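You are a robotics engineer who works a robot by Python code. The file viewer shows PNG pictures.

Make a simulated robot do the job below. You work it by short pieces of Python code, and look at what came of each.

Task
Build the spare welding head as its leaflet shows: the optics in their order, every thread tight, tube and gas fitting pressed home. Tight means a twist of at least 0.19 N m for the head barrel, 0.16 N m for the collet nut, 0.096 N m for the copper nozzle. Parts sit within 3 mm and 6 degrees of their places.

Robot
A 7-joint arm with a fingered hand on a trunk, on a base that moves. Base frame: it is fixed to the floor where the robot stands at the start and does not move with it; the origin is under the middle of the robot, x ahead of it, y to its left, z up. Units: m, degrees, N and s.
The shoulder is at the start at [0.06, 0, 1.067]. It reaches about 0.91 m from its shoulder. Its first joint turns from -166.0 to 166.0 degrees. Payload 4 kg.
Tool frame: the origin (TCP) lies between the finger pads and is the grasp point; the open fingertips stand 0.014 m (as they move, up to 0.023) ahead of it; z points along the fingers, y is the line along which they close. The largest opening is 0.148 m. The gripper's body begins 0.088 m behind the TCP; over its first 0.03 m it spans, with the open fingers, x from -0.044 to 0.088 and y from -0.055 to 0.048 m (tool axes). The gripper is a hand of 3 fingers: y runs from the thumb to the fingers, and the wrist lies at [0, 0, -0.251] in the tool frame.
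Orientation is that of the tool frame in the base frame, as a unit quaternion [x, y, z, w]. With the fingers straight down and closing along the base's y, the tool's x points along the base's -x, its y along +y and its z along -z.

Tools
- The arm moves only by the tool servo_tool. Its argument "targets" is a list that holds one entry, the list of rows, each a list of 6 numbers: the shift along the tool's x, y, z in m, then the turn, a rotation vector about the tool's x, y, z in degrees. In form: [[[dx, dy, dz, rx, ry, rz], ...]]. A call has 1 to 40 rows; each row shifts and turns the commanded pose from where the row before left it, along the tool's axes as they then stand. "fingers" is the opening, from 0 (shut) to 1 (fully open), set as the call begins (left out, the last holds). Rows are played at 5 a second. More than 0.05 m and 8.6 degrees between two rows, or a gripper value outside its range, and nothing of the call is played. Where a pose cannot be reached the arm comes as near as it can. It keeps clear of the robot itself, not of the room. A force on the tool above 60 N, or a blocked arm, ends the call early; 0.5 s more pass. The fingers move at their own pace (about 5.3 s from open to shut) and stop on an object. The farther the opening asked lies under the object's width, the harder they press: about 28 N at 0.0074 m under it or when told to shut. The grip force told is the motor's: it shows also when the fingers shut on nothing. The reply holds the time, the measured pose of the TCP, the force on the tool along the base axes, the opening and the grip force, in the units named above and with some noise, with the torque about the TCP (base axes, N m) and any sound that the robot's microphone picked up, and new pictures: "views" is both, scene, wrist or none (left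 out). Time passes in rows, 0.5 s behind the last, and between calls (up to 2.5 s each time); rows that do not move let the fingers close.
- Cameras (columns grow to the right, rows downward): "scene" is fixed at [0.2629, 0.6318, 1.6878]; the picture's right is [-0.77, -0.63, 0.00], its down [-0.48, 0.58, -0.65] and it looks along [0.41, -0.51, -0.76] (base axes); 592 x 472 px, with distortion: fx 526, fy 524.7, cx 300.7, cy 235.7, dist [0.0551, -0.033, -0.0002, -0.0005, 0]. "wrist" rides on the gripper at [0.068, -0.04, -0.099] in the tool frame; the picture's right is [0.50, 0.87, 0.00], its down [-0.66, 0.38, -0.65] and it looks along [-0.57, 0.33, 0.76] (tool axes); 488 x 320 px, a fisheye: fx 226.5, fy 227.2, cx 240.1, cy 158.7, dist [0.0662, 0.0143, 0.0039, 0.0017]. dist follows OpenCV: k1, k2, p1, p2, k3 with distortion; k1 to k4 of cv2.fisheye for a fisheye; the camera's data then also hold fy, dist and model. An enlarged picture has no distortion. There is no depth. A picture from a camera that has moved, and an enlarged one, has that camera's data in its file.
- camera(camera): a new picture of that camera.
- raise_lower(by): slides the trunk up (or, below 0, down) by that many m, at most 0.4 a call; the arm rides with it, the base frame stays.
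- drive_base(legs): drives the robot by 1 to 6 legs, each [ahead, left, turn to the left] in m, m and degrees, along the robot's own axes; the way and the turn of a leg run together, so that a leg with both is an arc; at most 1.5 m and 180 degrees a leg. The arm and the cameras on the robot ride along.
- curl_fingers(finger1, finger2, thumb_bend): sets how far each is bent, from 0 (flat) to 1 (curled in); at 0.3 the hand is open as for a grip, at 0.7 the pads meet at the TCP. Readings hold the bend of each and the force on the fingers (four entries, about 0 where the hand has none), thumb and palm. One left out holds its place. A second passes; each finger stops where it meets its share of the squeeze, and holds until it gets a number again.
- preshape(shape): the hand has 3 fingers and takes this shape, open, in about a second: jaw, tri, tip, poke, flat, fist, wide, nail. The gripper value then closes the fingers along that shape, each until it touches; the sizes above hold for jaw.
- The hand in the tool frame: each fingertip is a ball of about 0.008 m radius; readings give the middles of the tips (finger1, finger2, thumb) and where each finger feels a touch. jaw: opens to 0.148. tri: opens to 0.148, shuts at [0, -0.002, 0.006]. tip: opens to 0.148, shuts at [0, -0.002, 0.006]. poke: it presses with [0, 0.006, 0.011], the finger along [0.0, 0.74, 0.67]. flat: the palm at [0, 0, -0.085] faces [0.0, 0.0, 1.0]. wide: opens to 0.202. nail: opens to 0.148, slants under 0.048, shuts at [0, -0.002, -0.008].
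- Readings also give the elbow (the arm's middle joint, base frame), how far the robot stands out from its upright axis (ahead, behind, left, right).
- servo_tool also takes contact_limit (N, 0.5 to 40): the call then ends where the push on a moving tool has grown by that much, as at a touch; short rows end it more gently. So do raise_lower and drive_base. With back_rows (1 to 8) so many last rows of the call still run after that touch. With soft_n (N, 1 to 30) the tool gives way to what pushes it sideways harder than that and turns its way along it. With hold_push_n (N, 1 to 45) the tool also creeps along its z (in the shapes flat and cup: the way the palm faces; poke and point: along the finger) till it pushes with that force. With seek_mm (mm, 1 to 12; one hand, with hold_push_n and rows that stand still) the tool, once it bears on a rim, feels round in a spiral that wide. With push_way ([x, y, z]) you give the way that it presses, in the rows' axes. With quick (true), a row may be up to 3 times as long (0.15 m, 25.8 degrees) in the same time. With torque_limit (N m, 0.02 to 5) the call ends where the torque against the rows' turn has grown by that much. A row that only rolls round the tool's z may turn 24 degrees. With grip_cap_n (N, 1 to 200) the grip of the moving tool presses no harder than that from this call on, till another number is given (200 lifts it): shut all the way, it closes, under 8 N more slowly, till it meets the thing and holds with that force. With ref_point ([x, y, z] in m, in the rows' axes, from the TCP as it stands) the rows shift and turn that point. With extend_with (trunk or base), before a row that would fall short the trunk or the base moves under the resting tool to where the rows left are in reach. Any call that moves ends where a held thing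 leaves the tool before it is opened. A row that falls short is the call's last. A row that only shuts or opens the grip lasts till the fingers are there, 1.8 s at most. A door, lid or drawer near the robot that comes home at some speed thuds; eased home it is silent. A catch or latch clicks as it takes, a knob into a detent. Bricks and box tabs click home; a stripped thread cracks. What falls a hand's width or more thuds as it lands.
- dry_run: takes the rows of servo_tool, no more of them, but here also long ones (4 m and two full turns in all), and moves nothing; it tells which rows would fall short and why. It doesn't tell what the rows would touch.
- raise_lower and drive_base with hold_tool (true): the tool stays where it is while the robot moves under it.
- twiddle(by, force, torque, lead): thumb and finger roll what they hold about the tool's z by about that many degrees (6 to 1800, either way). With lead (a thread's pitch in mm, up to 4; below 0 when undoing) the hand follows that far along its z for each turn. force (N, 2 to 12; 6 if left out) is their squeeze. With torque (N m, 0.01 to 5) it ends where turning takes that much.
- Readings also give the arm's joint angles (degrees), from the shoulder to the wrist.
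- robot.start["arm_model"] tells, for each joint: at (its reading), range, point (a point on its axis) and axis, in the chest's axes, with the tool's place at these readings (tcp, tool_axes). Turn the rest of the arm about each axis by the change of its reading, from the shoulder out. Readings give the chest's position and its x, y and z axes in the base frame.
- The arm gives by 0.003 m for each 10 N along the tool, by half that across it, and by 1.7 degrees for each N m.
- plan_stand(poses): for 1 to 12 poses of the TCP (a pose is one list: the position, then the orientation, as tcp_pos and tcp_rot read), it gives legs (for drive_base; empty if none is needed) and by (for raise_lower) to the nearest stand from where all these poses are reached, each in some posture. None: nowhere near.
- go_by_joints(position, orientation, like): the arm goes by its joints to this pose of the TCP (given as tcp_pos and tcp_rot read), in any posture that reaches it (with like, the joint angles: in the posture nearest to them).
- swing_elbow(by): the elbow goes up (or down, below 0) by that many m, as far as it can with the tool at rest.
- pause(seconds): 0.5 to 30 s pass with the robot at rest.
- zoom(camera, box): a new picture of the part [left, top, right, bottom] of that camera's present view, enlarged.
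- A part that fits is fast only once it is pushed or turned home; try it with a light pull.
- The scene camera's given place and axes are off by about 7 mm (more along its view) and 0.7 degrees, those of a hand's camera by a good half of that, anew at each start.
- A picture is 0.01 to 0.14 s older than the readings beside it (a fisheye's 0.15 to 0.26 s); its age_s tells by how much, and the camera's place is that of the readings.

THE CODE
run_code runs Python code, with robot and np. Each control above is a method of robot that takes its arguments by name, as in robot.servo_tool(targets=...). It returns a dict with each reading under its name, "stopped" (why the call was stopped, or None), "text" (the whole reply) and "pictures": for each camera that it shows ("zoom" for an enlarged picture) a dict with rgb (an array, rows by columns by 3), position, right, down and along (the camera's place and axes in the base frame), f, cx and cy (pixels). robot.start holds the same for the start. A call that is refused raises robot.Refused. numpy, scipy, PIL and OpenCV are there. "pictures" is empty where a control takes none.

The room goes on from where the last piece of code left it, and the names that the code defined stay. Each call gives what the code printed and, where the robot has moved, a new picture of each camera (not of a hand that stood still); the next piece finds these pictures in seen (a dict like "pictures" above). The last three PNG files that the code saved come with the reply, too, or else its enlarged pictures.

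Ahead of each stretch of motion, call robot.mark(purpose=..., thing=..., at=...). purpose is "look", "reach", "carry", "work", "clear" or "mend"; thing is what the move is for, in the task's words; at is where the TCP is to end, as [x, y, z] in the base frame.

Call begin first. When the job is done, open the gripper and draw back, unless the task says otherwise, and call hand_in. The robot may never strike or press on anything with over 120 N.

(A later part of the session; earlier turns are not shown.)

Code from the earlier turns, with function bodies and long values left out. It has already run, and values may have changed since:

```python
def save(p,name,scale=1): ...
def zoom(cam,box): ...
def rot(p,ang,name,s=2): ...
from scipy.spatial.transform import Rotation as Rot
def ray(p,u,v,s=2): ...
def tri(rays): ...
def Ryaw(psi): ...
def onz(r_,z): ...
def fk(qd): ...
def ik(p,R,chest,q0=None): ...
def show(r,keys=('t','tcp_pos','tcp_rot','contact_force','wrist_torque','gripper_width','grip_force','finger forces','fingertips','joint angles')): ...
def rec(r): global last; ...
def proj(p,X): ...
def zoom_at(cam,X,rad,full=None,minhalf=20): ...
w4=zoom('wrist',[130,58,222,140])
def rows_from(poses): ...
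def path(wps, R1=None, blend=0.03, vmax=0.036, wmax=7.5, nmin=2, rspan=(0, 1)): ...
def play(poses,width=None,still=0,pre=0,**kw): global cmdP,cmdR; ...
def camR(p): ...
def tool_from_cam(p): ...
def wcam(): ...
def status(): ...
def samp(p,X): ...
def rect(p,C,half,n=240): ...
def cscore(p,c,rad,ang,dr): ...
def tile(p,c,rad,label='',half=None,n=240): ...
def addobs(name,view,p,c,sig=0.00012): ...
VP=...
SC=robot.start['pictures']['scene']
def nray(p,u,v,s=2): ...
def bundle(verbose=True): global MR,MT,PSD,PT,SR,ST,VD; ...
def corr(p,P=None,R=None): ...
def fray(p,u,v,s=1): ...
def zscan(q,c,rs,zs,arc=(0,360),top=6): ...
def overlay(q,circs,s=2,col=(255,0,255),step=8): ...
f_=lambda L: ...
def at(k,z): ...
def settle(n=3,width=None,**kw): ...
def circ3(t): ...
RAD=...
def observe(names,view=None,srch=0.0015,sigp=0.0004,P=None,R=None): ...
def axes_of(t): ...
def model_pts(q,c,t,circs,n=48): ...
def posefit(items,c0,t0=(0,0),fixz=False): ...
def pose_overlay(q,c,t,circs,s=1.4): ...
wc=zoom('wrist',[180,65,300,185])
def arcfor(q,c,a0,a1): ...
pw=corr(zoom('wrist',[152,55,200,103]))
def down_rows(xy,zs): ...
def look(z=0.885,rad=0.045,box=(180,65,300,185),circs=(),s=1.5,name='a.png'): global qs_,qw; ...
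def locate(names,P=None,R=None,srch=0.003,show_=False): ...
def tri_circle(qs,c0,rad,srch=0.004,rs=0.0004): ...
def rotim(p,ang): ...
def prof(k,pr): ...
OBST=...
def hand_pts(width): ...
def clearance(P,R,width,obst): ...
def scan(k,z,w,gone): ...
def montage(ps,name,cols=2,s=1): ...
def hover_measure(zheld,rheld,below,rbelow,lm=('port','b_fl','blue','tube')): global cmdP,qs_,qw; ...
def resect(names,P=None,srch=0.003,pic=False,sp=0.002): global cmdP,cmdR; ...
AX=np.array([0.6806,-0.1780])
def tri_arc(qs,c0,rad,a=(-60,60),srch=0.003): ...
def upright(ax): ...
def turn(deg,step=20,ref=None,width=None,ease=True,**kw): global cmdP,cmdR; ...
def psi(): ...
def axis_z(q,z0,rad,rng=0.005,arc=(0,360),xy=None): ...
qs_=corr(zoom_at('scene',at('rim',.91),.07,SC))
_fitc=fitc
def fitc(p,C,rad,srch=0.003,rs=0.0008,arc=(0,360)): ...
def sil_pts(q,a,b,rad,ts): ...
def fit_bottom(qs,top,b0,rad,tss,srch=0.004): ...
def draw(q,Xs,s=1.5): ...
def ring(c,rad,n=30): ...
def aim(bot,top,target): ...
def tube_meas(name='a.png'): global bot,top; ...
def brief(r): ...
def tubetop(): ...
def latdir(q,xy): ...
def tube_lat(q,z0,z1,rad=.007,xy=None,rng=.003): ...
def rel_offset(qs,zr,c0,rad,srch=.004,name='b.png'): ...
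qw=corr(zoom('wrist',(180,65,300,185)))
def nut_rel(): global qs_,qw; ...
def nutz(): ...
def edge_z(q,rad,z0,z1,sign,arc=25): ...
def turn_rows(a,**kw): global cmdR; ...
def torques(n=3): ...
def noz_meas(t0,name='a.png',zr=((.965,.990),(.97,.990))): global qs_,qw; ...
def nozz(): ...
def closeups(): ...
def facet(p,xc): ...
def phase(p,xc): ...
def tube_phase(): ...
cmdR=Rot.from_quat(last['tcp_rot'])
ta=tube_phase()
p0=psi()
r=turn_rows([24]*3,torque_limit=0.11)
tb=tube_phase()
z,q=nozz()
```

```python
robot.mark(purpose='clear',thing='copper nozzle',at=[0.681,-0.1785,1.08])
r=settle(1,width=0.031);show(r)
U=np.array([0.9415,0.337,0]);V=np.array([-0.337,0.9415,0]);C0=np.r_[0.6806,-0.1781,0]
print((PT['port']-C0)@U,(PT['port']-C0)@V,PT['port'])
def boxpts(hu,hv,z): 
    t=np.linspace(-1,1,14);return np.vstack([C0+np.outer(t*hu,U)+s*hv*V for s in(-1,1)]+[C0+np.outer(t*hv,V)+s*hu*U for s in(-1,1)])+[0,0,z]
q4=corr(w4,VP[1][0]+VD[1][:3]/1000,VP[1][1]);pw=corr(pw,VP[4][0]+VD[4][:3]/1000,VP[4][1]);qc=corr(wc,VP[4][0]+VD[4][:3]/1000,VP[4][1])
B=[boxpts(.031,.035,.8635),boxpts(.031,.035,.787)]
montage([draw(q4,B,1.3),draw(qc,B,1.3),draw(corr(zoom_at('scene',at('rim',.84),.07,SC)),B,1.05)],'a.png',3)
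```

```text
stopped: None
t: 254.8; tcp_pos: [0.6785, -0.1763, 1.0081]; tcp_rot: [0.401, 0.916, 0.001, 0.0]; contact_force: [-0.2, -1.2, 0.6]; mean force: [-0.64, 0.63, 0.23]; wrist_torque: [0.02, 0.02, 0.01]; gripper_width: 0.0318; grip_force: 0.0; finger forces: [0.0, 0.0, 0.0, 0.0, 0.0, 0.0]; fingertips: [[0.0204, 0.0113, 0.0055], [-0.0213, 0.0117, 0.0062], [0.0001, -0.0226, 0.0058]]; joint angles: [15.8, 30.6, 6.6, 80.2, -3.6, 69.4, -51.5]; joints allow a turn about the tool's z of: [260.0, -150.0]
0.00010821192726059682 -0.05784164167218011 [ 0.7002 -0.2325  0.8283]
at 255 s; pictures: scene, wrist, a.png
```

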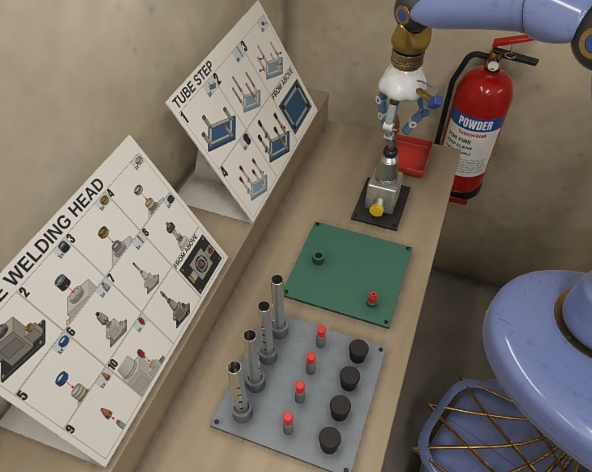

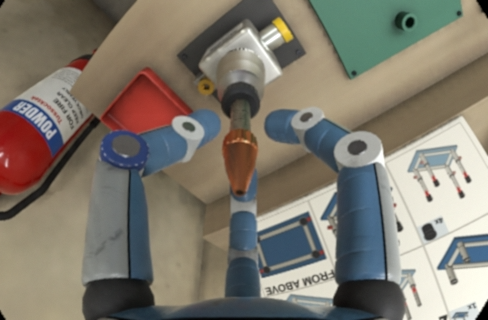

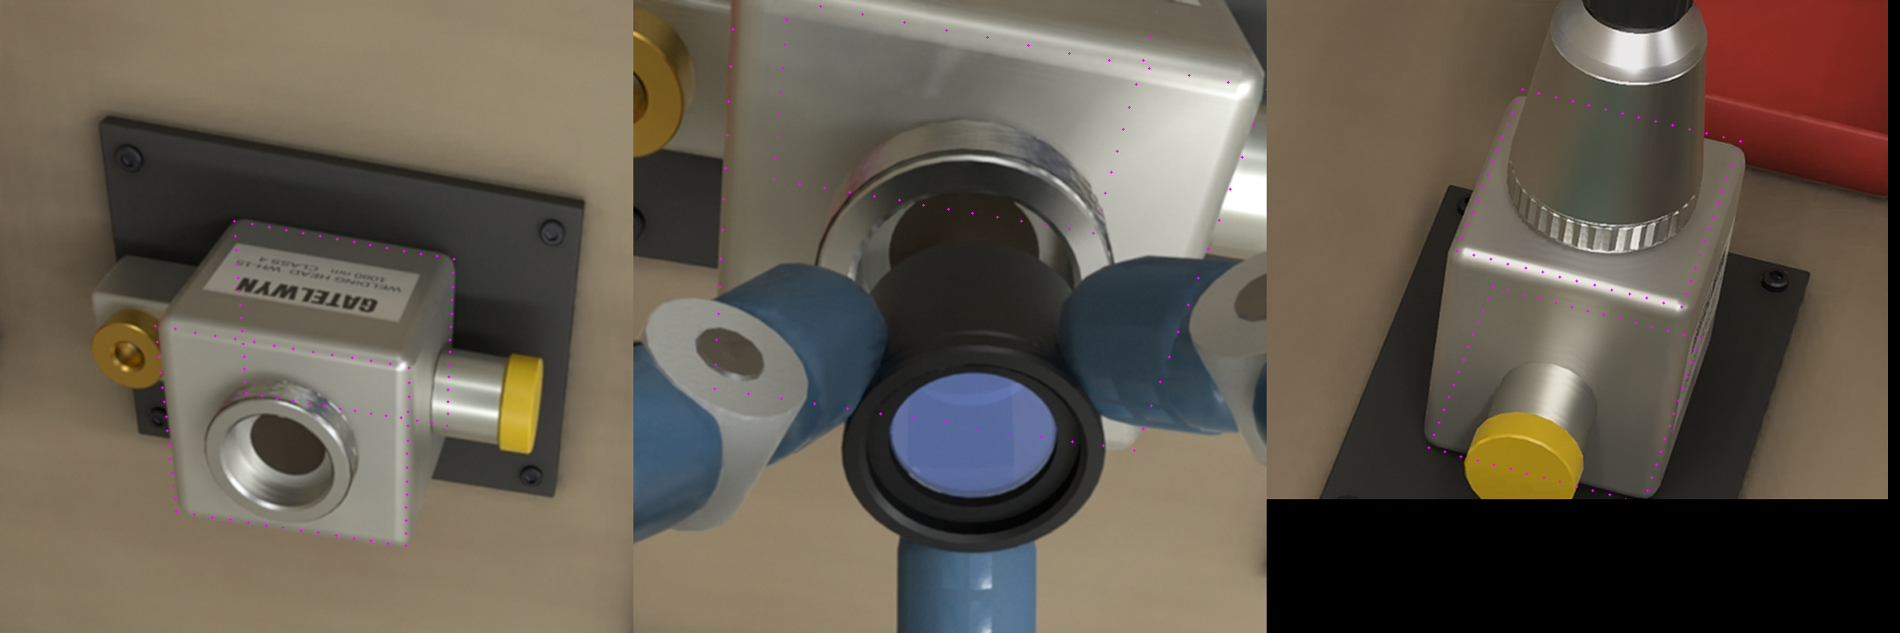

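```python
def joint_meas(q,P,ps,data):
    for az,sgn,nm,uv,off in data:
        a=np.radians(az+ps);e=np.array([np.cos(a),np.sin(a),0]);n=np.array([-e[1],e[0],0]);o,d=ray(q,*uv,1.5);t=((P+n*off*sgn-o)@n)/(d@n);X=o+t*d-P;print(nm,az,round(X@e*1000,1),round(X[2]*1000,1),end=' | ')
    print()
joint_meas(corr(zoom_at('scene',at('rim',.99),.07,SC)),np.array([0.6792,-0.1819,1.0019]),24.7,[(30,1,'pip',(301,211),.0095),(30,1,'dip',(355,332),.0085),(150,-1,'pip',(675,271),.0095),(150,-1,'dip',(586,371),.0085)])
joint_meas(corr(zoom_at('scene',at('rim',1.02),.045,SC)),np.array([0.6816,-0.1828,1.0305]),25,[(30,1,'pip',(191,123),.0095),(30,1,'dip',(272,321),.0085),(150,-1,'pip',(823,221),.0095),(150,-1,'dip',(686,387),.0085)])
def hand2(width):
    rt=width/2+.008;ch=np.array([(rt,.006),(rt+.0175,-.0065),(.057+.6*(rt-.03),-.0385),(.036,-.09)]);pts=[]
    for a in np.radians([30,150,270]):
        for i in range(3):
            for t in np.linspace(0,1,10): r_,z=ch[i]*(1-t)+ch[i+1]*t;pts.append([r_*np.cos(a),r_*np.sin(a),z,.0095 if i==0 else .0105])
    for a in np.radians(np.arange(0,360,10)):
        for z,r_ in((-.093,.044),(-.11,.044),(-.13,.044),(-.16,.03),(-.2,.03),(-.25,.04)): pts.append([r_*np.cos(a),r_*np.sin(a),z,.006])
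    pts.append([.076,-.044,-.109,.02]);return np.array(pts)
HEADP=np.vstack([OBST['head'][1][:7],[(.9959,.007),(.996,.0105),(1.007,.0105),(1.0365,.003)]])
def clear2(P,R,w):
    hp=hand2(w);X=P+R.apply(hp[:,:3]);L=np.c_[(X-C0)@U,(X-C0)@V,X[:,2]]
    box=np.linalg.norm(np.maximum(np.abs(L-[0,0,.82])-[.032,.035,.0435],0),axis=1)-hp[:,3]
    def rev(xy,pr):
        zs=np.linspace(pr[0,0],pr[-1,0],200);rs=np.interp(zs,pr[:,0],pr[:,1]);rho=np.linalg.norm(X[:,:2]-xy,axis=1);return (np.hypot(np.maximum(rho[:,None]-rs,0),X[:,2:3]-zs).min(1)-hp[:,3]).min()
    return tuple(round(float(v)*1000,1) for v in(box.min(),rev(AX,HEADP),rev(PT['port'][:2],np.array([(.81,.011),(.8283,.011)]))))
def Rtilt(ps,tau): return Rot.from_rotvec(np.radians(tau)*np.cross([0,0,1],-V))*Ryaw(ps)
for tau in(10,15,20,25,30):
    R=Rtilt(19.7,tau)
    for h in(.0125,.015):
        ctr=PT['port']+[0,0,h];P=ctr-R.apply([0,0,.006]);print(tau,h,clear2(P,R,.015),clear2(P,R,.021))
qg=corr(zoom_at('scene',at('gas',.805),.025,SC))
print(f_(zscan(qg,PT['gas'],np.arange(.005,.012,.0001),np.arange(.79,.824,.0002),arc=arcfor(qg,PT['gas'],-85,85),top=10)))
```

```text
pip 30 47.0 39.0 | dip 30 32.1 8.2 | pip 150 42.3 37.7 | dip 150 27.5 6.4 | 
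pip 30 49.1 38.7 | dip 30 34.5 7.3 | pip 150 46.2 37.9 | dip 150 32.1 6.5 | 
10 0.0125 (-2.2, 10.1, 1.2) (-3.4, 10.1, 2.3)
10 0.015 (-2.0, 10.1, 3.5) (-3.4, 10.1, 4.3)
15 0.0125 (-0.4, 17.2, -0.1) (-1.8, 17.4, 0.8)
15 0.015 (-0.4, 16.7, 2.2) (-1.8, 16.8, 2.8)
20 0.0125 (1.1, 18.2, -1.5) (-0.3, 18.3, -0.6)
20 0.015 (1.1, 17.7, 0.8) (-0.3, 17.9, 1.3)
25 0.0125 (2.7, 19.3, -2.8) (1.3, 19.4, -2.1)
25 0.015 (2.7, 18.9, -0.5) (1.3, 19.1, -0.3)
30 0.0125 (4.3, 20.6, -4.2) (3.0, 20.6, -3.5)
30 0.015 (4.3, 20.1, -1.9) (3.0, 19.8, -1.9)
[(8.2, 0.8154, 6.0), (7.9, 0.815, 6.0), (7.6, 0.7984, 5.2), (5.9, 0.821, 5.2), (6.4, 0.8218, 5.2), (10.6, 0.798, 5.2), (11.4, 0.7992, 4.8), (7.9, 0.8176, 4.6), (8.2, 0.818, 4.6), (7.6, 0.8172, 4.6)]
at 255 s; pictures: 678_zoom.png, 679_zoom.png, 680_zoom.png
```

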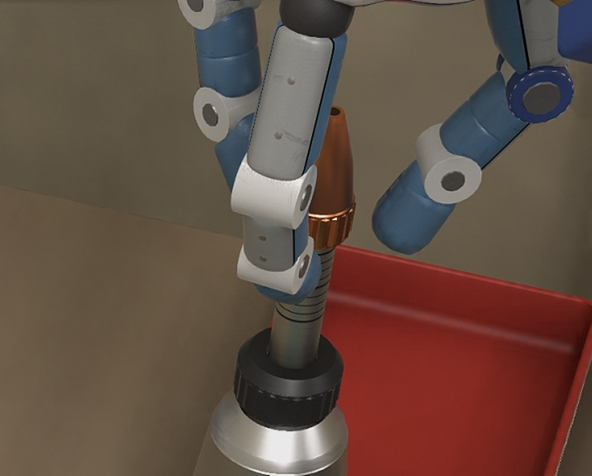

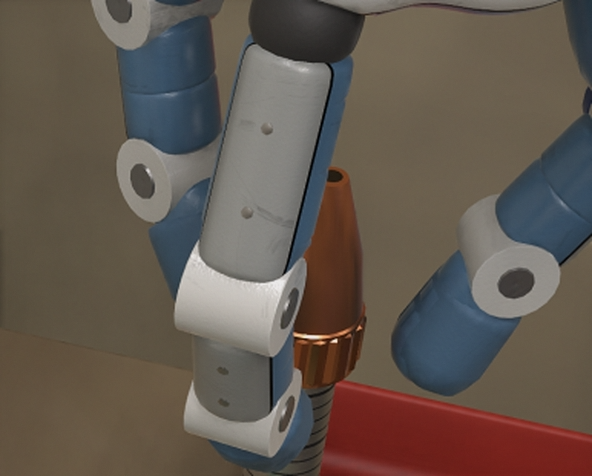

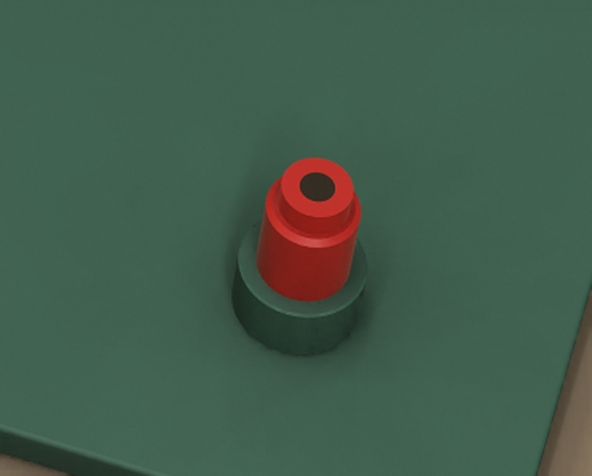

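```python
cmdP=np.array(last['tcp_pos'])+[0.001,-0.001,0];cmdR=Rot.from_quat(last['tcp_rot'])
RG=Rtilt(19.7,17);GC=at('gas',0.8129);G=GC-RG.apply([-0.0002,0.0008,.006])
OBST['head']=(AX,HEADP);ob={a:OBST[a] for a in('head','gas','leg','tube')}
ps=path([np.r_[0.680,-0.178,1.095],G+[0,0,0.14],G+[0,0,0.028]],RG,blend=[0.03,0.06],rspan=(0.1,0.9),vmax=0.04);print(len(ps))
cl=[min(clearance(p,R,.028,ob).values()) for i,(p,R) in enumerate(ps)];print(cl)
print(robot.dry_run(targets=[rows_from(ps)])['text'])
PP=PT['port']+[0,0,.0145]-RG.apply([0,0,.006]);print(ik(PP,RG,np.array([0.11,-0.074,1.067]),last['joint angles']))
if min(cl)>0:
    robot.mark(purpose='reach',thing='gas fitting',at=list(map(float,G)))
    r=play(ps,width=0.027);brief(r)
    resect(['gas','s_fl','s_bl','s_br'],srch=0.005,pic=True);look(at('gas',.82),0.05)
```

```text
15
[1.2, 7.2, 30.2, 34.8, 54.5, 76.7, 100.2, 122.3, 147.3, 146.8, 114.4, 75.6, 36.9, 15.5, 9.5]
every row is in reach
fingertips at the last pose, as now bent (base frame): [[0.509, 0.082, 0.844], [0.547, 0.097, 0.845], [0.538, 0.058, 0.834]]
(array([  34.6125,   59.4642,   24.3715,   62.8593,   -8.1698,   71.4757, -125.933 ]), np.float64(0.0003589657576522395))
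{'t': 258.2, 'tcp_pos': [0.5323, 0.0758, 0.848], 'contact_force': [-0.6, 0.4, 0.0], 'wrist_torque': [-0.01, 0.03, 0.03], 'gripper_width': 0.0273, 'finger forces': [0.1, 0.1, 0.0, 0.1, 0.1, 0.0], 'joint angles': [10.8, 32.2, 27.1, 119.1, 5.3, 34.0, -101.0]}
resect [0.5331 0.0763 0.8496] rot [16.88  3.19 19.23] res [0.71 0.63 0.07 0.03]
at 258 s; pictures: scene, wrist, l.png, a.png
```

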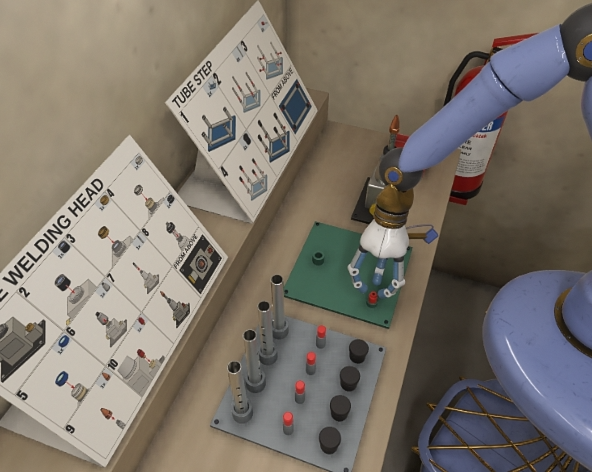

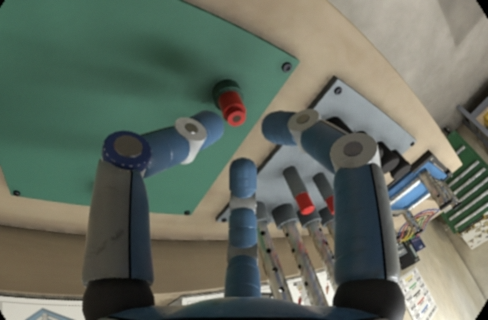

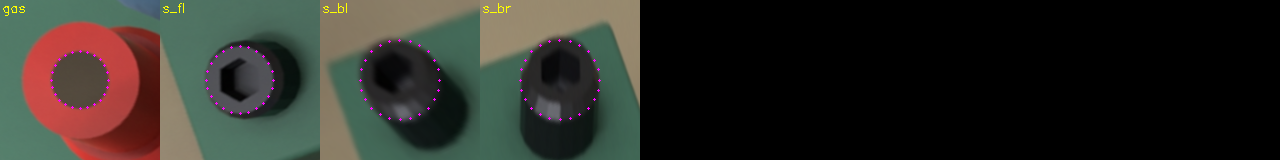

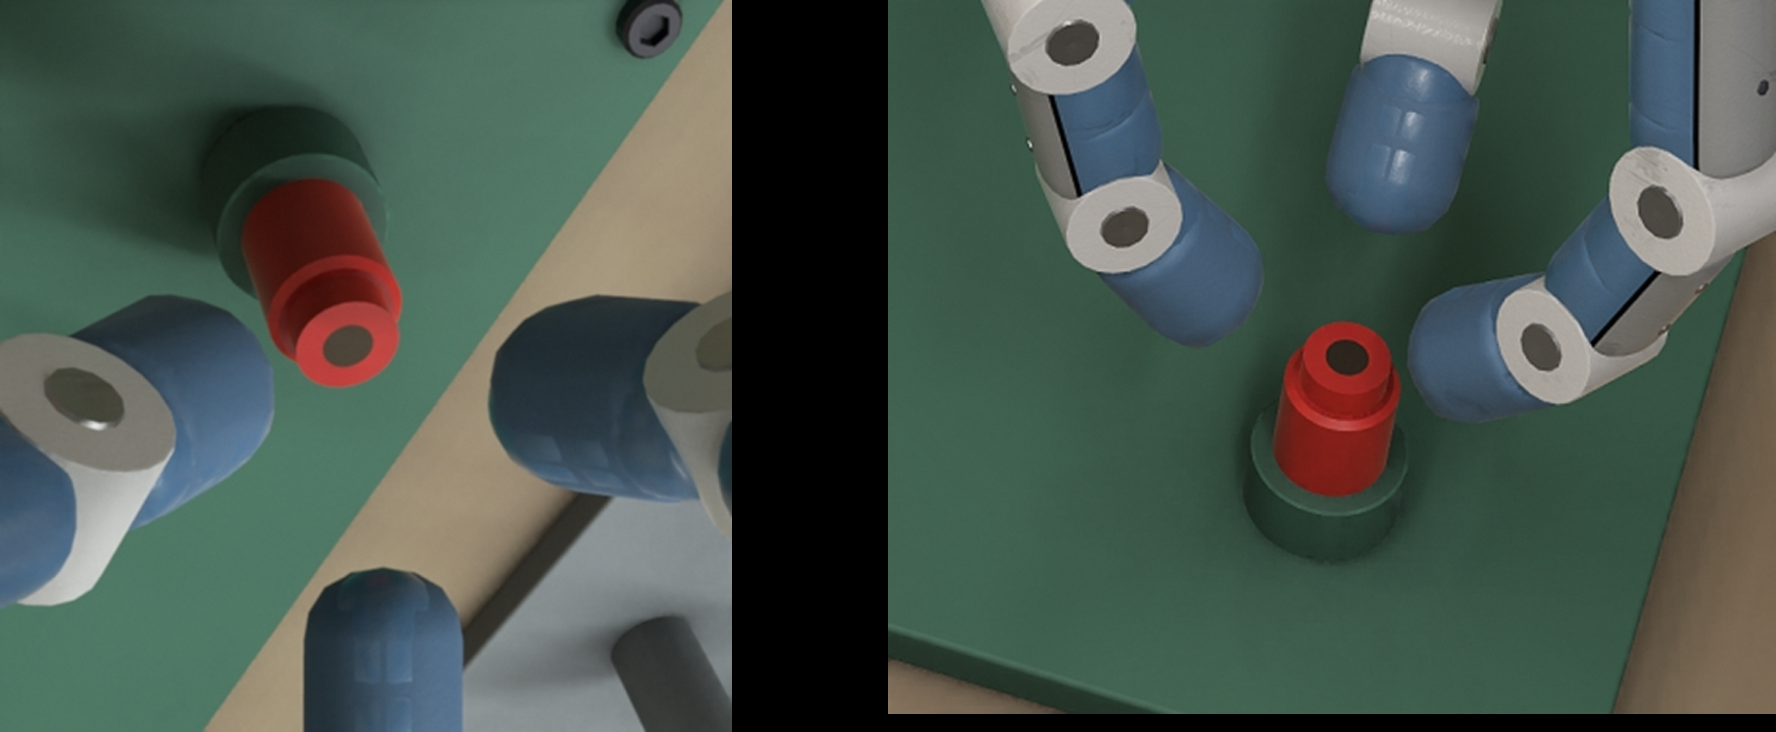

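```python
print(G)
def ray_locate(name,zoff=0.001):
    global cmdP,cmdR
    full=wcam();cmdR=Rot.concatenate([Rot.from_quat(last['tcp_rot']),tool_from_cam(full)[1]]).mean()
    z=(last['tcp_pos'][2]+zoff+tool_from_cam(full)[0][2]-0.0005)/2;P=np.r_[last['tcp_pos'][:2],z]
    q=corr(zoom_at('wrist',PT[name],RAD[name]+0.012,full),P,cmdR);c,rr,s=fitc(q,PT[name],RAD[name],0.005,0.0003);cmdP=P+PT[name]-c;print('ray',cmdP,round(rr*1000,3),last['tcp_pos'],tool_from_cam(full)[0]);return q,c
q,c=ray_locate('gas');print(fitc(q,c,.006,0.0003,0.0002)[1])
r=play(path([G+[0,0,.016],G],cmdR,blend=0.008,vmax=0.009),width=0.024);brief(r)
q,c=ray_locate('gas');print(fitc(q,c,.006,0.0003,0.0002)[1],(G-cmdP)*1000)
look(at('gas',.815),0.04)
```

```text
[0.5321 0.0776 0.8184]
ray [0.5341 0.0785 0.8479] 2.896 [0.5323, 0.0758, 0.848] [0.533  0.0791 0.8473]
0.005877476881406972
{'t': 259.7, 'tcp_pos': [0.5301, 0.0775, 0.8168], 'contact_force': [0.6, -0.4, 0.8], 'wrist_torque': [0.0, -0.03, -0.03], 'gripper_width': 0.0225, 'finger forces': [0.0, 0.0, 0.0, 0.1, 0.0, 0.1], 'joint angles': [9.9, 36.1, 25.9, 120.0, 4.1, 29.3, -101.0]}
ray [0.5299 0.0761 0.8176] 2.966 [0.5301, 0.0775, 0.8168] [0.5294 0.0771 0.818 ]
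0.006017074744448488 [2.1903 1.4276 0.7609]
at 260 s; pictures: scene, wrist, a.png
```

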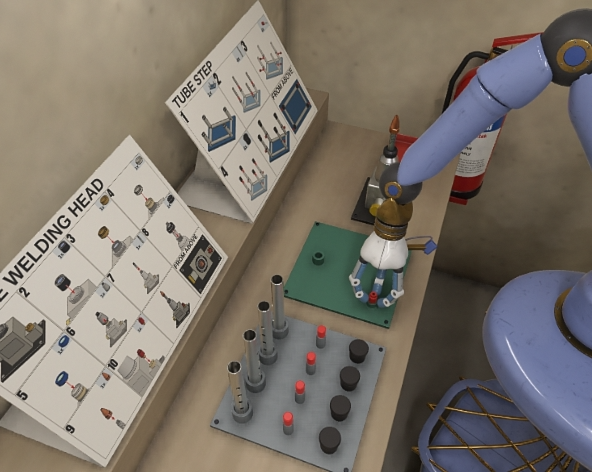

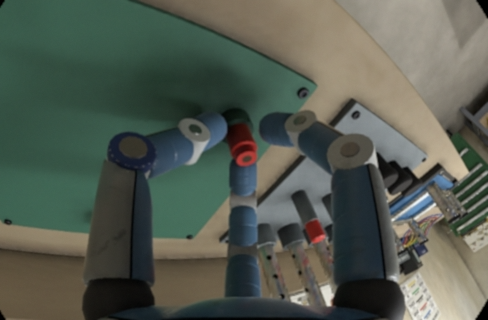

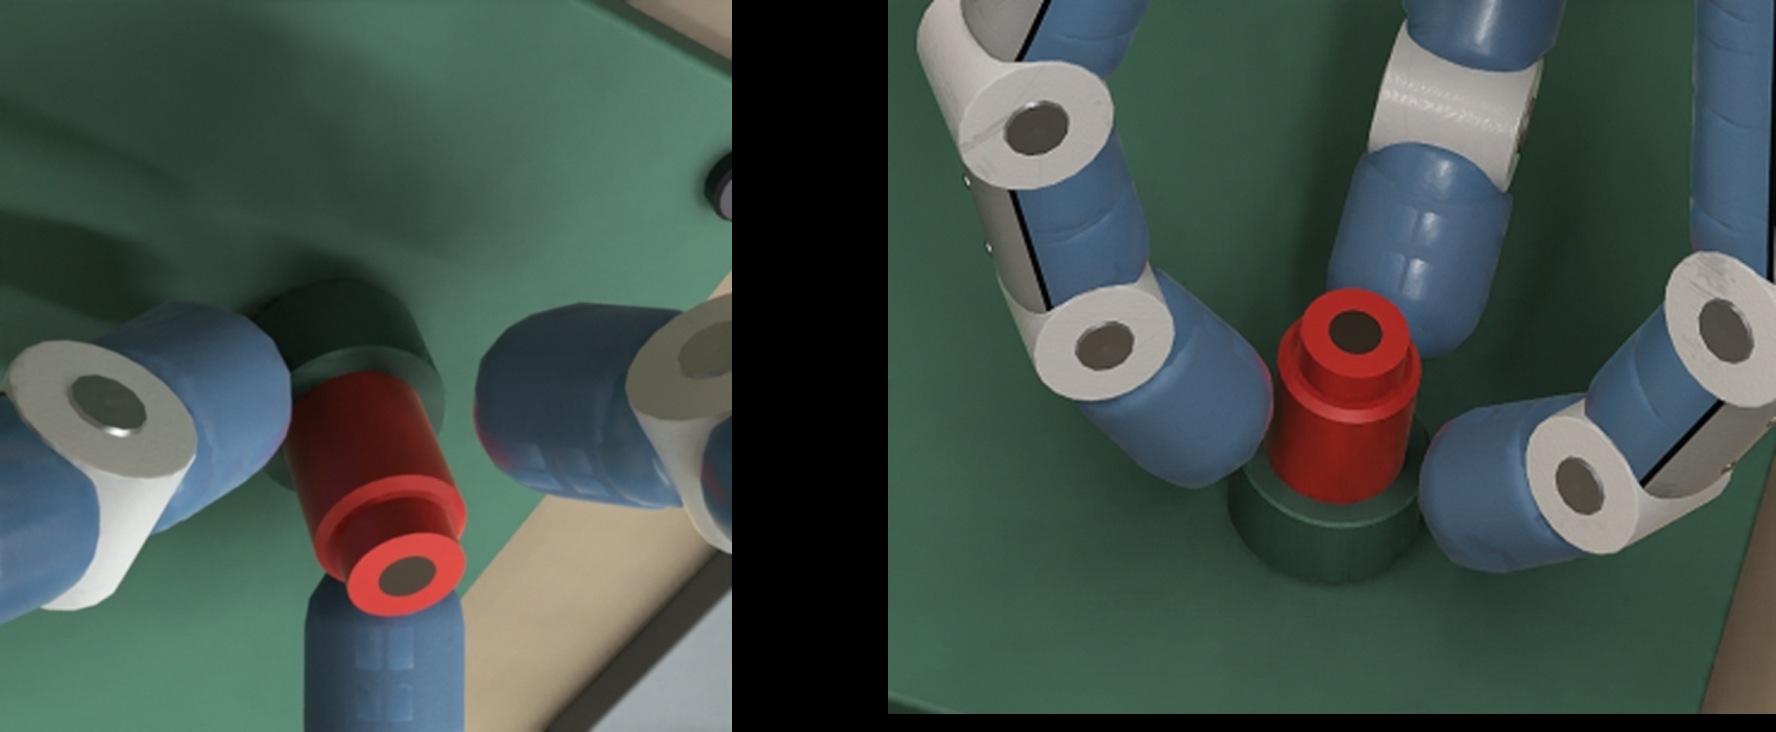

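```python
r=play([(cmdP+[0.0019,0.0011,0.0004],cmdR)],still=1)
q,c=ray_locate('gas');print(fitc(q,c,.006,0.0003,0.0002)[1],(G-cmdP)*1000)
look(at('gas',.815),0.04,name='b.png');qw0,qs0=qw,qs_
if np.linalg.norm((G-cmdP)[:2])<0.0013:
    r=settle(2,width=0.0,grip_cap_n=7.5);show(r)
    look(at('gas',.815),0.04)
    x,e,t1=tri_circle([qw,qs_],PT['gas'],.00295,0.004,0.0002);print('top',x,e,(x-PT['gas'])*1000)
```

```text
ray [0.5295 0.0747 0.8188] 3.028 [0.5309, 0.0778, 0.8179] [0.5311 0.0773 0.8193]
0.006140265126554186 [ 2.5941  2.8615 -0.4351]
at 260 s; pictures: scene, wrist, b.png
```

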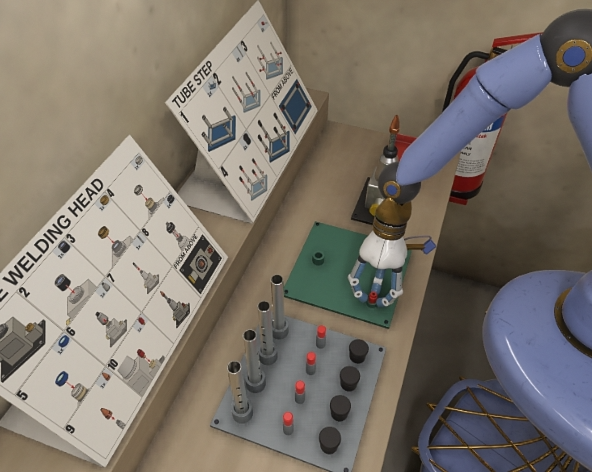

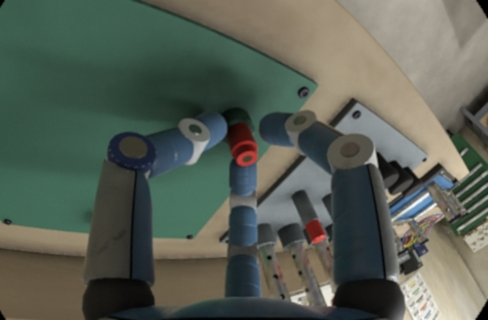

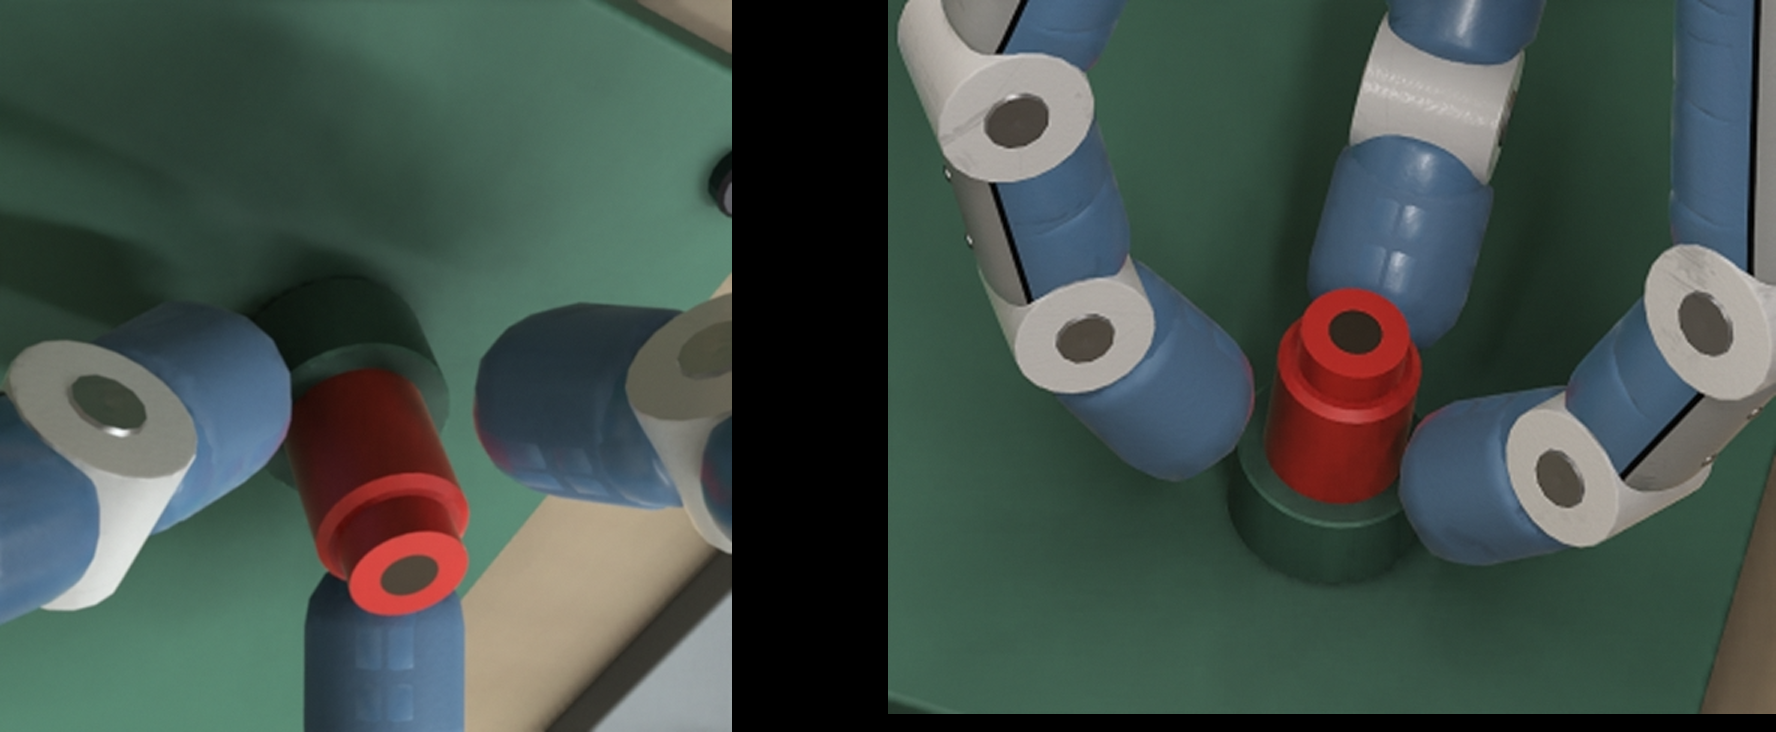

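```python
q,c=ray_locate('gas');print(fitc(q,c,.006,0.0003,0.0002)[1],(G-cmdP)*1000)
r=settle(2,width=0.0,grip_cap_n=7.5);show(r)
cmdP=np.array([0.5318,0.0772,0.8182]);cmdR=Rot.concatenate([Rot.from_quat(last['tcp_rot']),tool_from_cam(wcam())[1]]).mean()
look(at('gas',.815),0.04)
x,e,t1=tri_circle([qw,qs_],PT['gas'],.00295,0.004,0.0002);print('top',x,e,(x-PT['gas'])*1000)
```

```text
ray [0.5295 0.0747 0.8188] 3.027 [0.5309, 0.0778, 0.8179] [0.5311 0.0773 0.8193]
0.006140761167035542 [ 2.592   2.8602 -0.4351]
stopped: None
t: 261.4; tcp_pos: [0.531, 0.0777, 0.8176]; tcp_rot: [-0.166, 0.975, 0.147, -0.027]; contact_force: [0.3, 0.0, 0.3]; mean force: [-0.01, -0.14, 0.31]; wrist_torque: [0.0, -0.04, 0.0]; gripper_width: 0.0127; grip_force: 7.2; finger forces: [6.0, 6.7, 0.0, 0.1, 6.8, 0.1]; fingertips: [[0.012, 0.007, 0.005], [-0.0117, 0.0077, 0.0063], [0.0004, -0.0143, 0.0056]]; touch: [[0.0075, 0.0043, 0.0054], [-0.0064, 0.0036, 0.0057], [0.0003, -0.0083, 0.0062]]; joint angles: [9.7, 36.2, 25.8, 119.6, 4.0, 29.5, -100.9]; joints allow a turn about the tool's z of: [320.0, -130.0]
top [0.5314 0.0786 0.8223] [0.3, 0.3] [-0.0648 -1.3628  0.6142]
at 261 s; pictures: scene, wrist, a.png
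```

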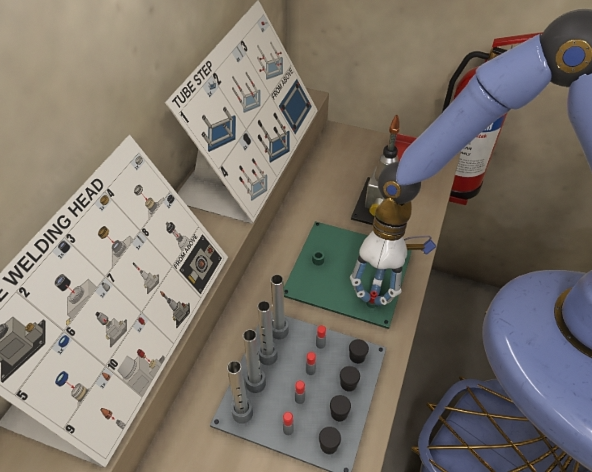

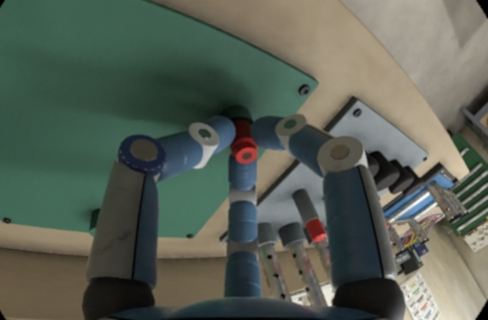

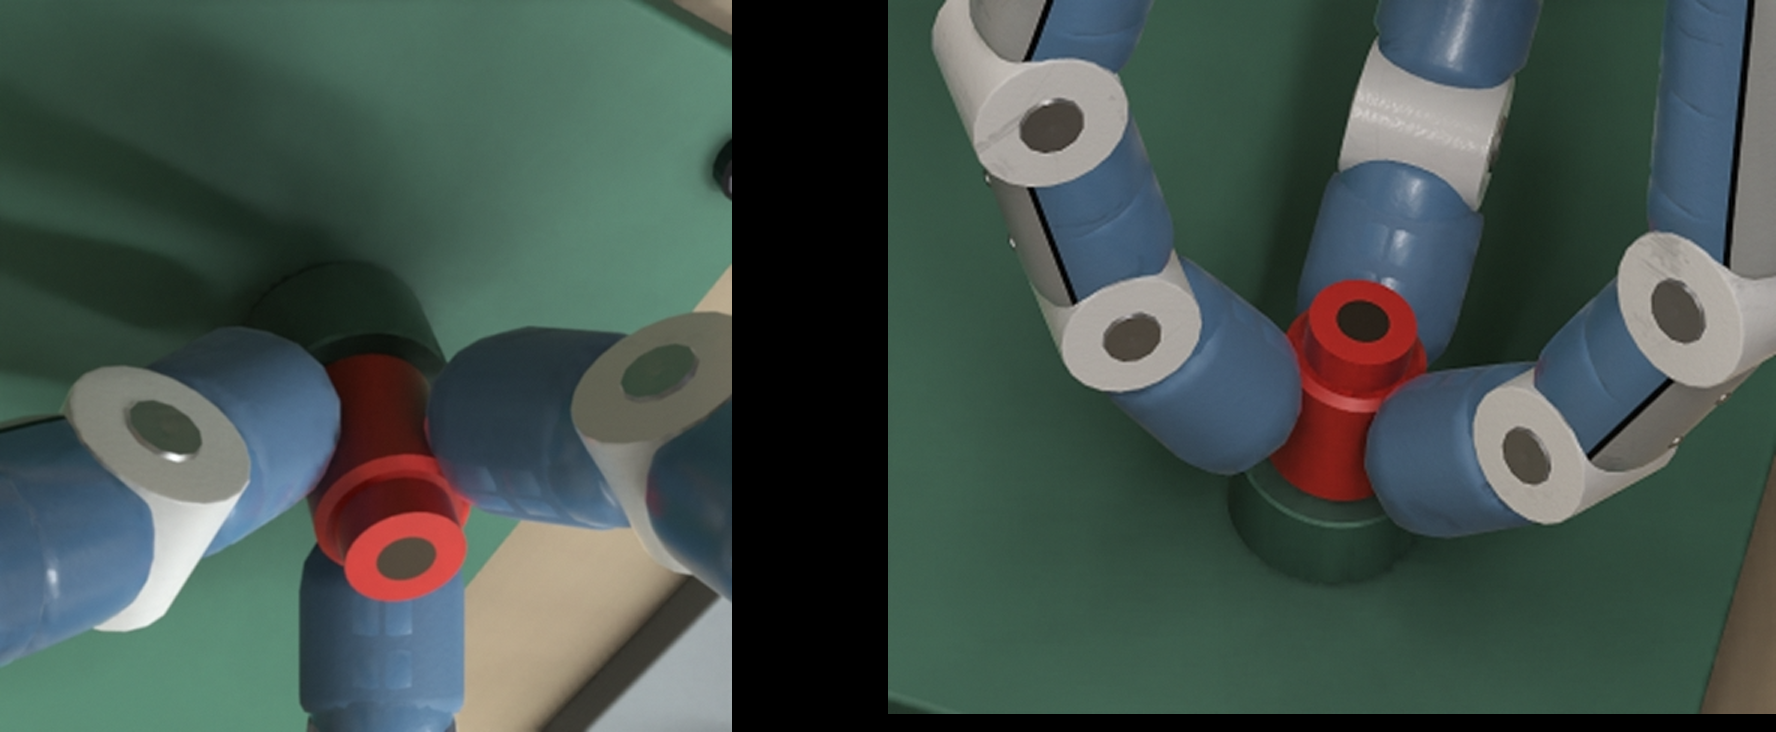

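```python
W1=C0+(-0.06)*U+(-0.072)*V+[0,0,0.895]
robot.mark(purpose='carry',thing='gas fitting',at=list(map(float,PP)))
ps=path([cmdP+[0,0,0.075],C0+(-0.125)*U+(-0.072)*V+[0,0,0.90],W1],RG,blend=[0.045,0.05],vmax=0.034);print(len(ps),W1)
cl=[clear2(p,R,.016)[:2] for p,R in ps];print(cl)
r=play(ps,still=3);show(r)
cmdR=Rot.concatenate([Rot.from_quat(last['tcp_rot']),tool_from_cam(wcam())[1]]).mean();cmdP=np.array(last['tcp_pos'])+[0.001,-0.001,0.0005]
look(cmdP-[0,0,.012],0.04,box=(190,85,290,185))
```

```text
17 [ 0.6484 -0.2661  0.895 ]
[(183.9, 174.3), (188.3, 179.1), (185.8, 182.7), (166.1, 169.1), (138.8, 141.9), (113.1, 115.0), (91.2, 89.8), (74.9, 68.0), (63.2, 51.6), (61.5, 43.0), (54.1, 43.2), (56.4, 43.3), (61.4, 48.0), (59.3, 55.9), (45.1, 45.5), (35.2, 35.5), (32.3, 32.4)]
stopped: None
t: 265.5; tcp_pos: [0.6502, -0.2661, 0.8949]; tcp_rot: [-0.17, 0.974, 0.146, -0.026]; contact_force: [-0.2, -0.3, -0.6]; mean force: [0.01, 0.12, 0.1]; wrist_torque: [-0.01, 0.0, -0.02]; gripper_width: 0.0129; grip_force: 7.1; finger forces: [6.4, 6.6, 0.0, 0.0, 6.3, 0.0]; fingertips: [[0.012, 0.007, 0.005], [-0.0117, 0.0077, 0.0063], [0.0004, -0.0143, 0.0056]]; touch: [[0.0073, 0.0043, 0.0052], [-0.0068, 0.0044, 0.005], [-0.0001, -0.0086, 0.0066]]; joint angles: [38.1, 48.5, 18.5, 73.7, -1.7, 71.4, -133.2]; joints allow a turn about the tool's z of: [340.0, -70.0]
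at 266 s; pictures: scene, wrist, a.png
```

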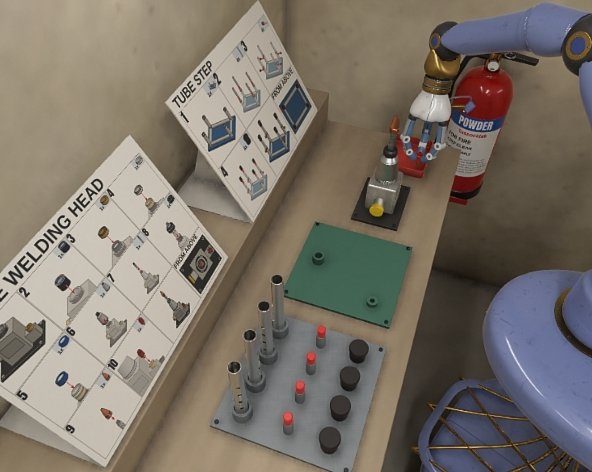

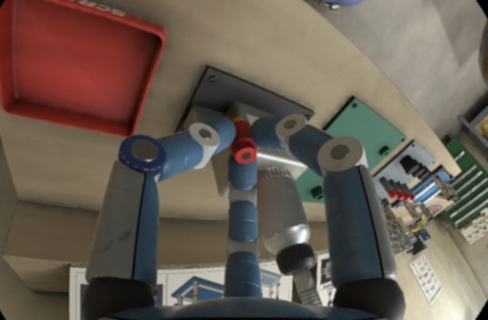

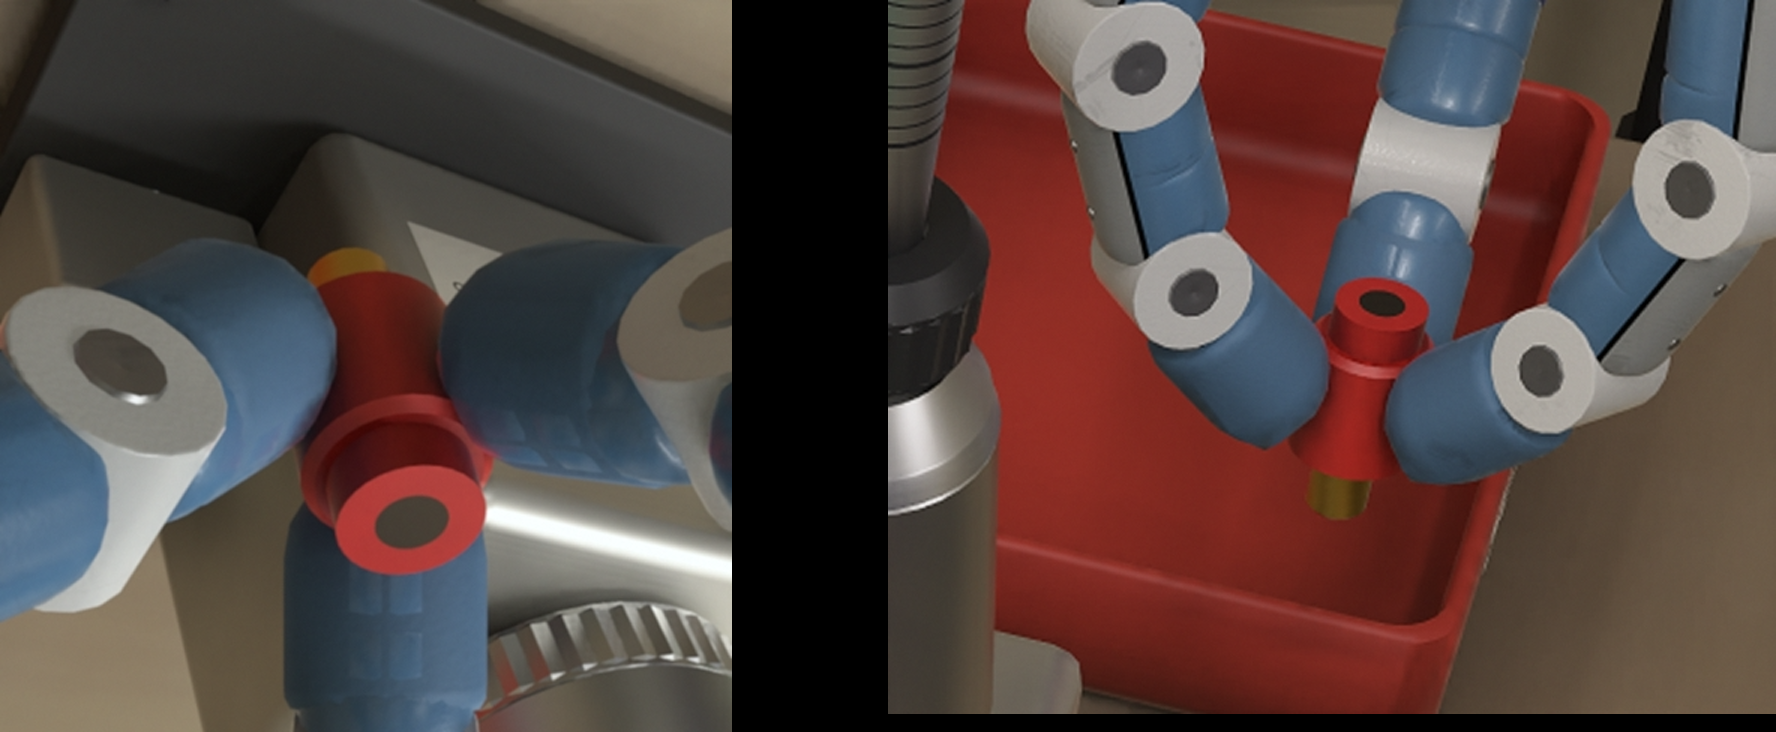

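```python
t0,e=tri([ray(qw,411,522,1.5),ray(qs_,1381-888,303,1.5)]);print(t0,e)
b0,e=tri([ray(qw,346,276,1.5),ray(qs_,1338-888,501,1.5)]);print(b0,e,np.linalg.norm(t0-b0))
ax=(t0-b0)/np.linalg.norm(t0-b0);print(ax)
GW=[(.00297,0,0,360),(.006,-.0003,0,360),(.004,-.0347,-70,60),(.008,-.0237,-45,40)]
GS=[(.00297,0,0,360),(.006,-.0003,0,360),(.004,-.0347,-85,85),(.008,-.0237,-60,40)]
tl0=np.degrees([-ax[1],ax[0]])
ims=[]
for q,M in((qw,GW),(qs_,GS)):
    c,t=posefit([(q,M)],t0,tl0);print('single',c,t)
c,t=posefit([(qw,GW),(qs_,GS)],t0,tl0);print('both',c,t)
montage([pose_overlay(qw,c,t,GW,3)[400:1250,450:1100],pose_overlay(qs_,c,t,GS,4)[650:1500,950:1600]],'a.png',2)
```

```text
[ 0.6508 -0.2655  0.8989] [0.7, 0.7]
[ 0.6495 -0.263   0.8674] [0.8, 0.8] 0.031577345582077775
[ 0.0407 -0.0785  0.9961]
single [ 0.652  -0.2642  0.8982] [8.4506 0.1349]
single [ 0.6498 -0.2651  0.899 ] [4.8969 1.1551]
both [ 0.6511 -0.2662  0.8999] [6.6746 3.431 ]
at 266 s; pictures: a.png
```

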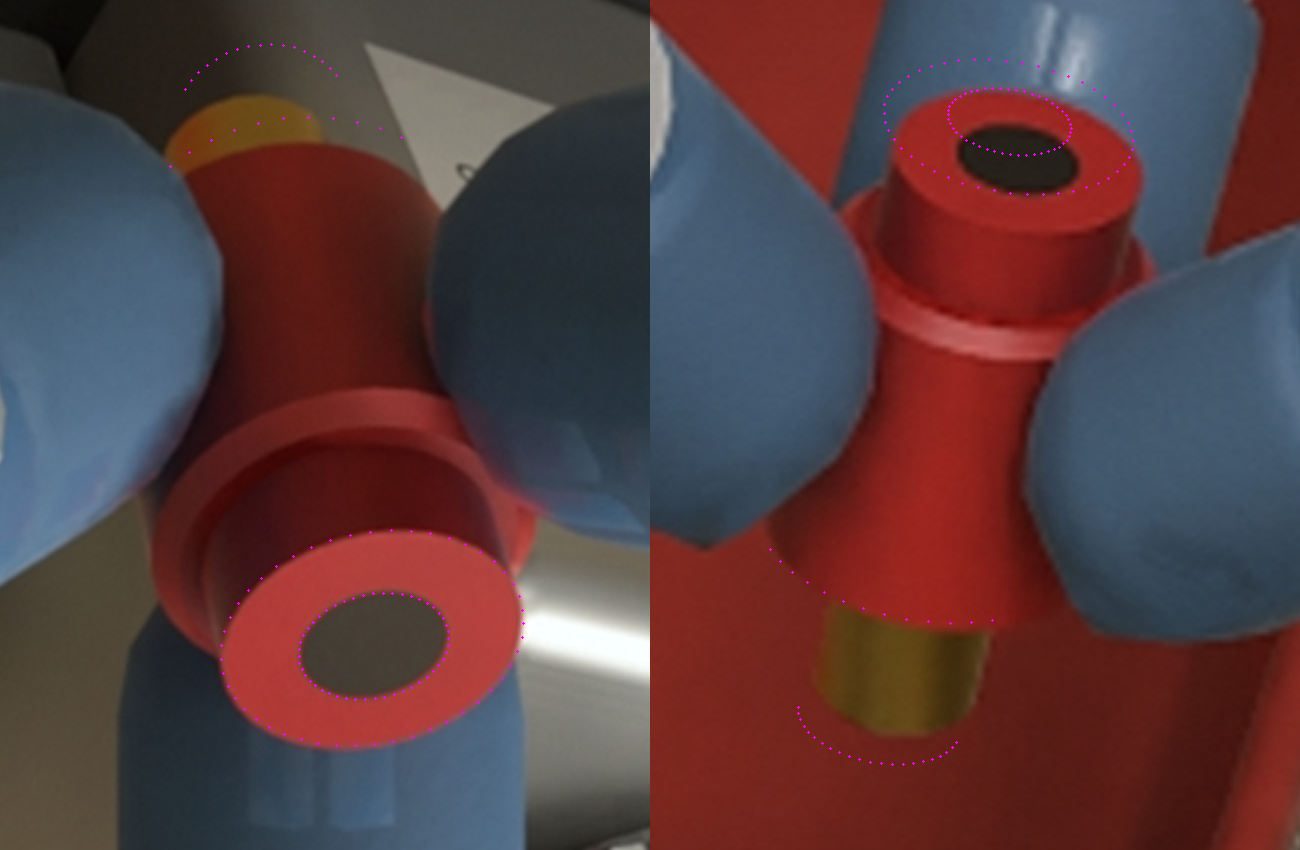

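```python
def rayto(q,c): d=c-q['position'];return (q['position'],d/np.linalg.norm(d))
cw=_fitc(qw,onz(ray(qw,411,522,1.5),t0[2]),.00297,.0006,.0002)[0];cs=_fitc(qs_,onz(ray(qs_,493,303,1.5),t0[2]),.00297,.0006,.0002)[0]
top,e=tri([rayto(qw,cw),rayto(qs_,cs)]);o,d=rayto(qw,cw);sh=2*(top-(o+d*((top-o)@d)));print(top,e,sh*1000)
cmdP=cmdP+sh;qw['position']=qw['position']+sh;top=top+sh/2
res=[]
for L in(.0315,.032,.0325):
  for Lb in(.022,.023):
    GW=[(.00297,0,0,360),(.006,-.0002,0,360),(.004,-L,-75,60),(.004,-L,-73,62),(.008,-Lb,-45,40)]
    GS=[(.00297,0,0,360),(.006,-.0002,0,360),(.004,-L,-85,85),(.004,-L,-83,87),(.008,-Lb,-60,40)]
    c,t=posefit([(qw,GW),(qs_,GS)],top,tl0);sc_=sum(np.sqrt(np.linalg.norm(samp(q,X+E*.0002)-samp(q,X-E*.0002),axis=-1)+2).mean() for q,(X,E) in((qw,model_pts(qw,c,t,GW)),(qs_,model_pts(qs_,c,t,GS))))
    print(L,Lb,c,t,round(sc_,2));res.append((sc_,L,c,t,GW,GS))
sc_,GL,c,t,GW,GS=max(res,key=lambda x:x[0])
montage([pose_overlay(qw,c,t,GW,3)[400:1250,450:1100],pose_overlay(qs_,c,t,GS,4)[650:1500,950:1600]],'a.png',2)
```

```text
[ 0.6507 -0.2655  0.8989] [0.8, 0.8] [-1.3953  0.0213 -0.7065]
0.0315 0.022 [ 0.65   -0.2655  0.8986] [5.6447 1.5246] 14.12
0.0315 0.023 [ 0.65   -0.2655  0.8986] [5.6569 1.4231] 13.85
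0.032 0.022 [ 0.65   -0.2655  0.8986] [6.1773 1.0193] 13.58
0.032 0.023 [ 0.65   -0.2655  0.8986] [6.2024 0.9519] 13.57
0.0325 0.022 [ 0.65   -0.2655  0.8986] [6.7649 0.7997] 13.26
0.0325 0.023 [ 0.65   -0.2655  0.8986] [6.7822 0.7851] 13.39
at 266 s; pictures: a.png
```

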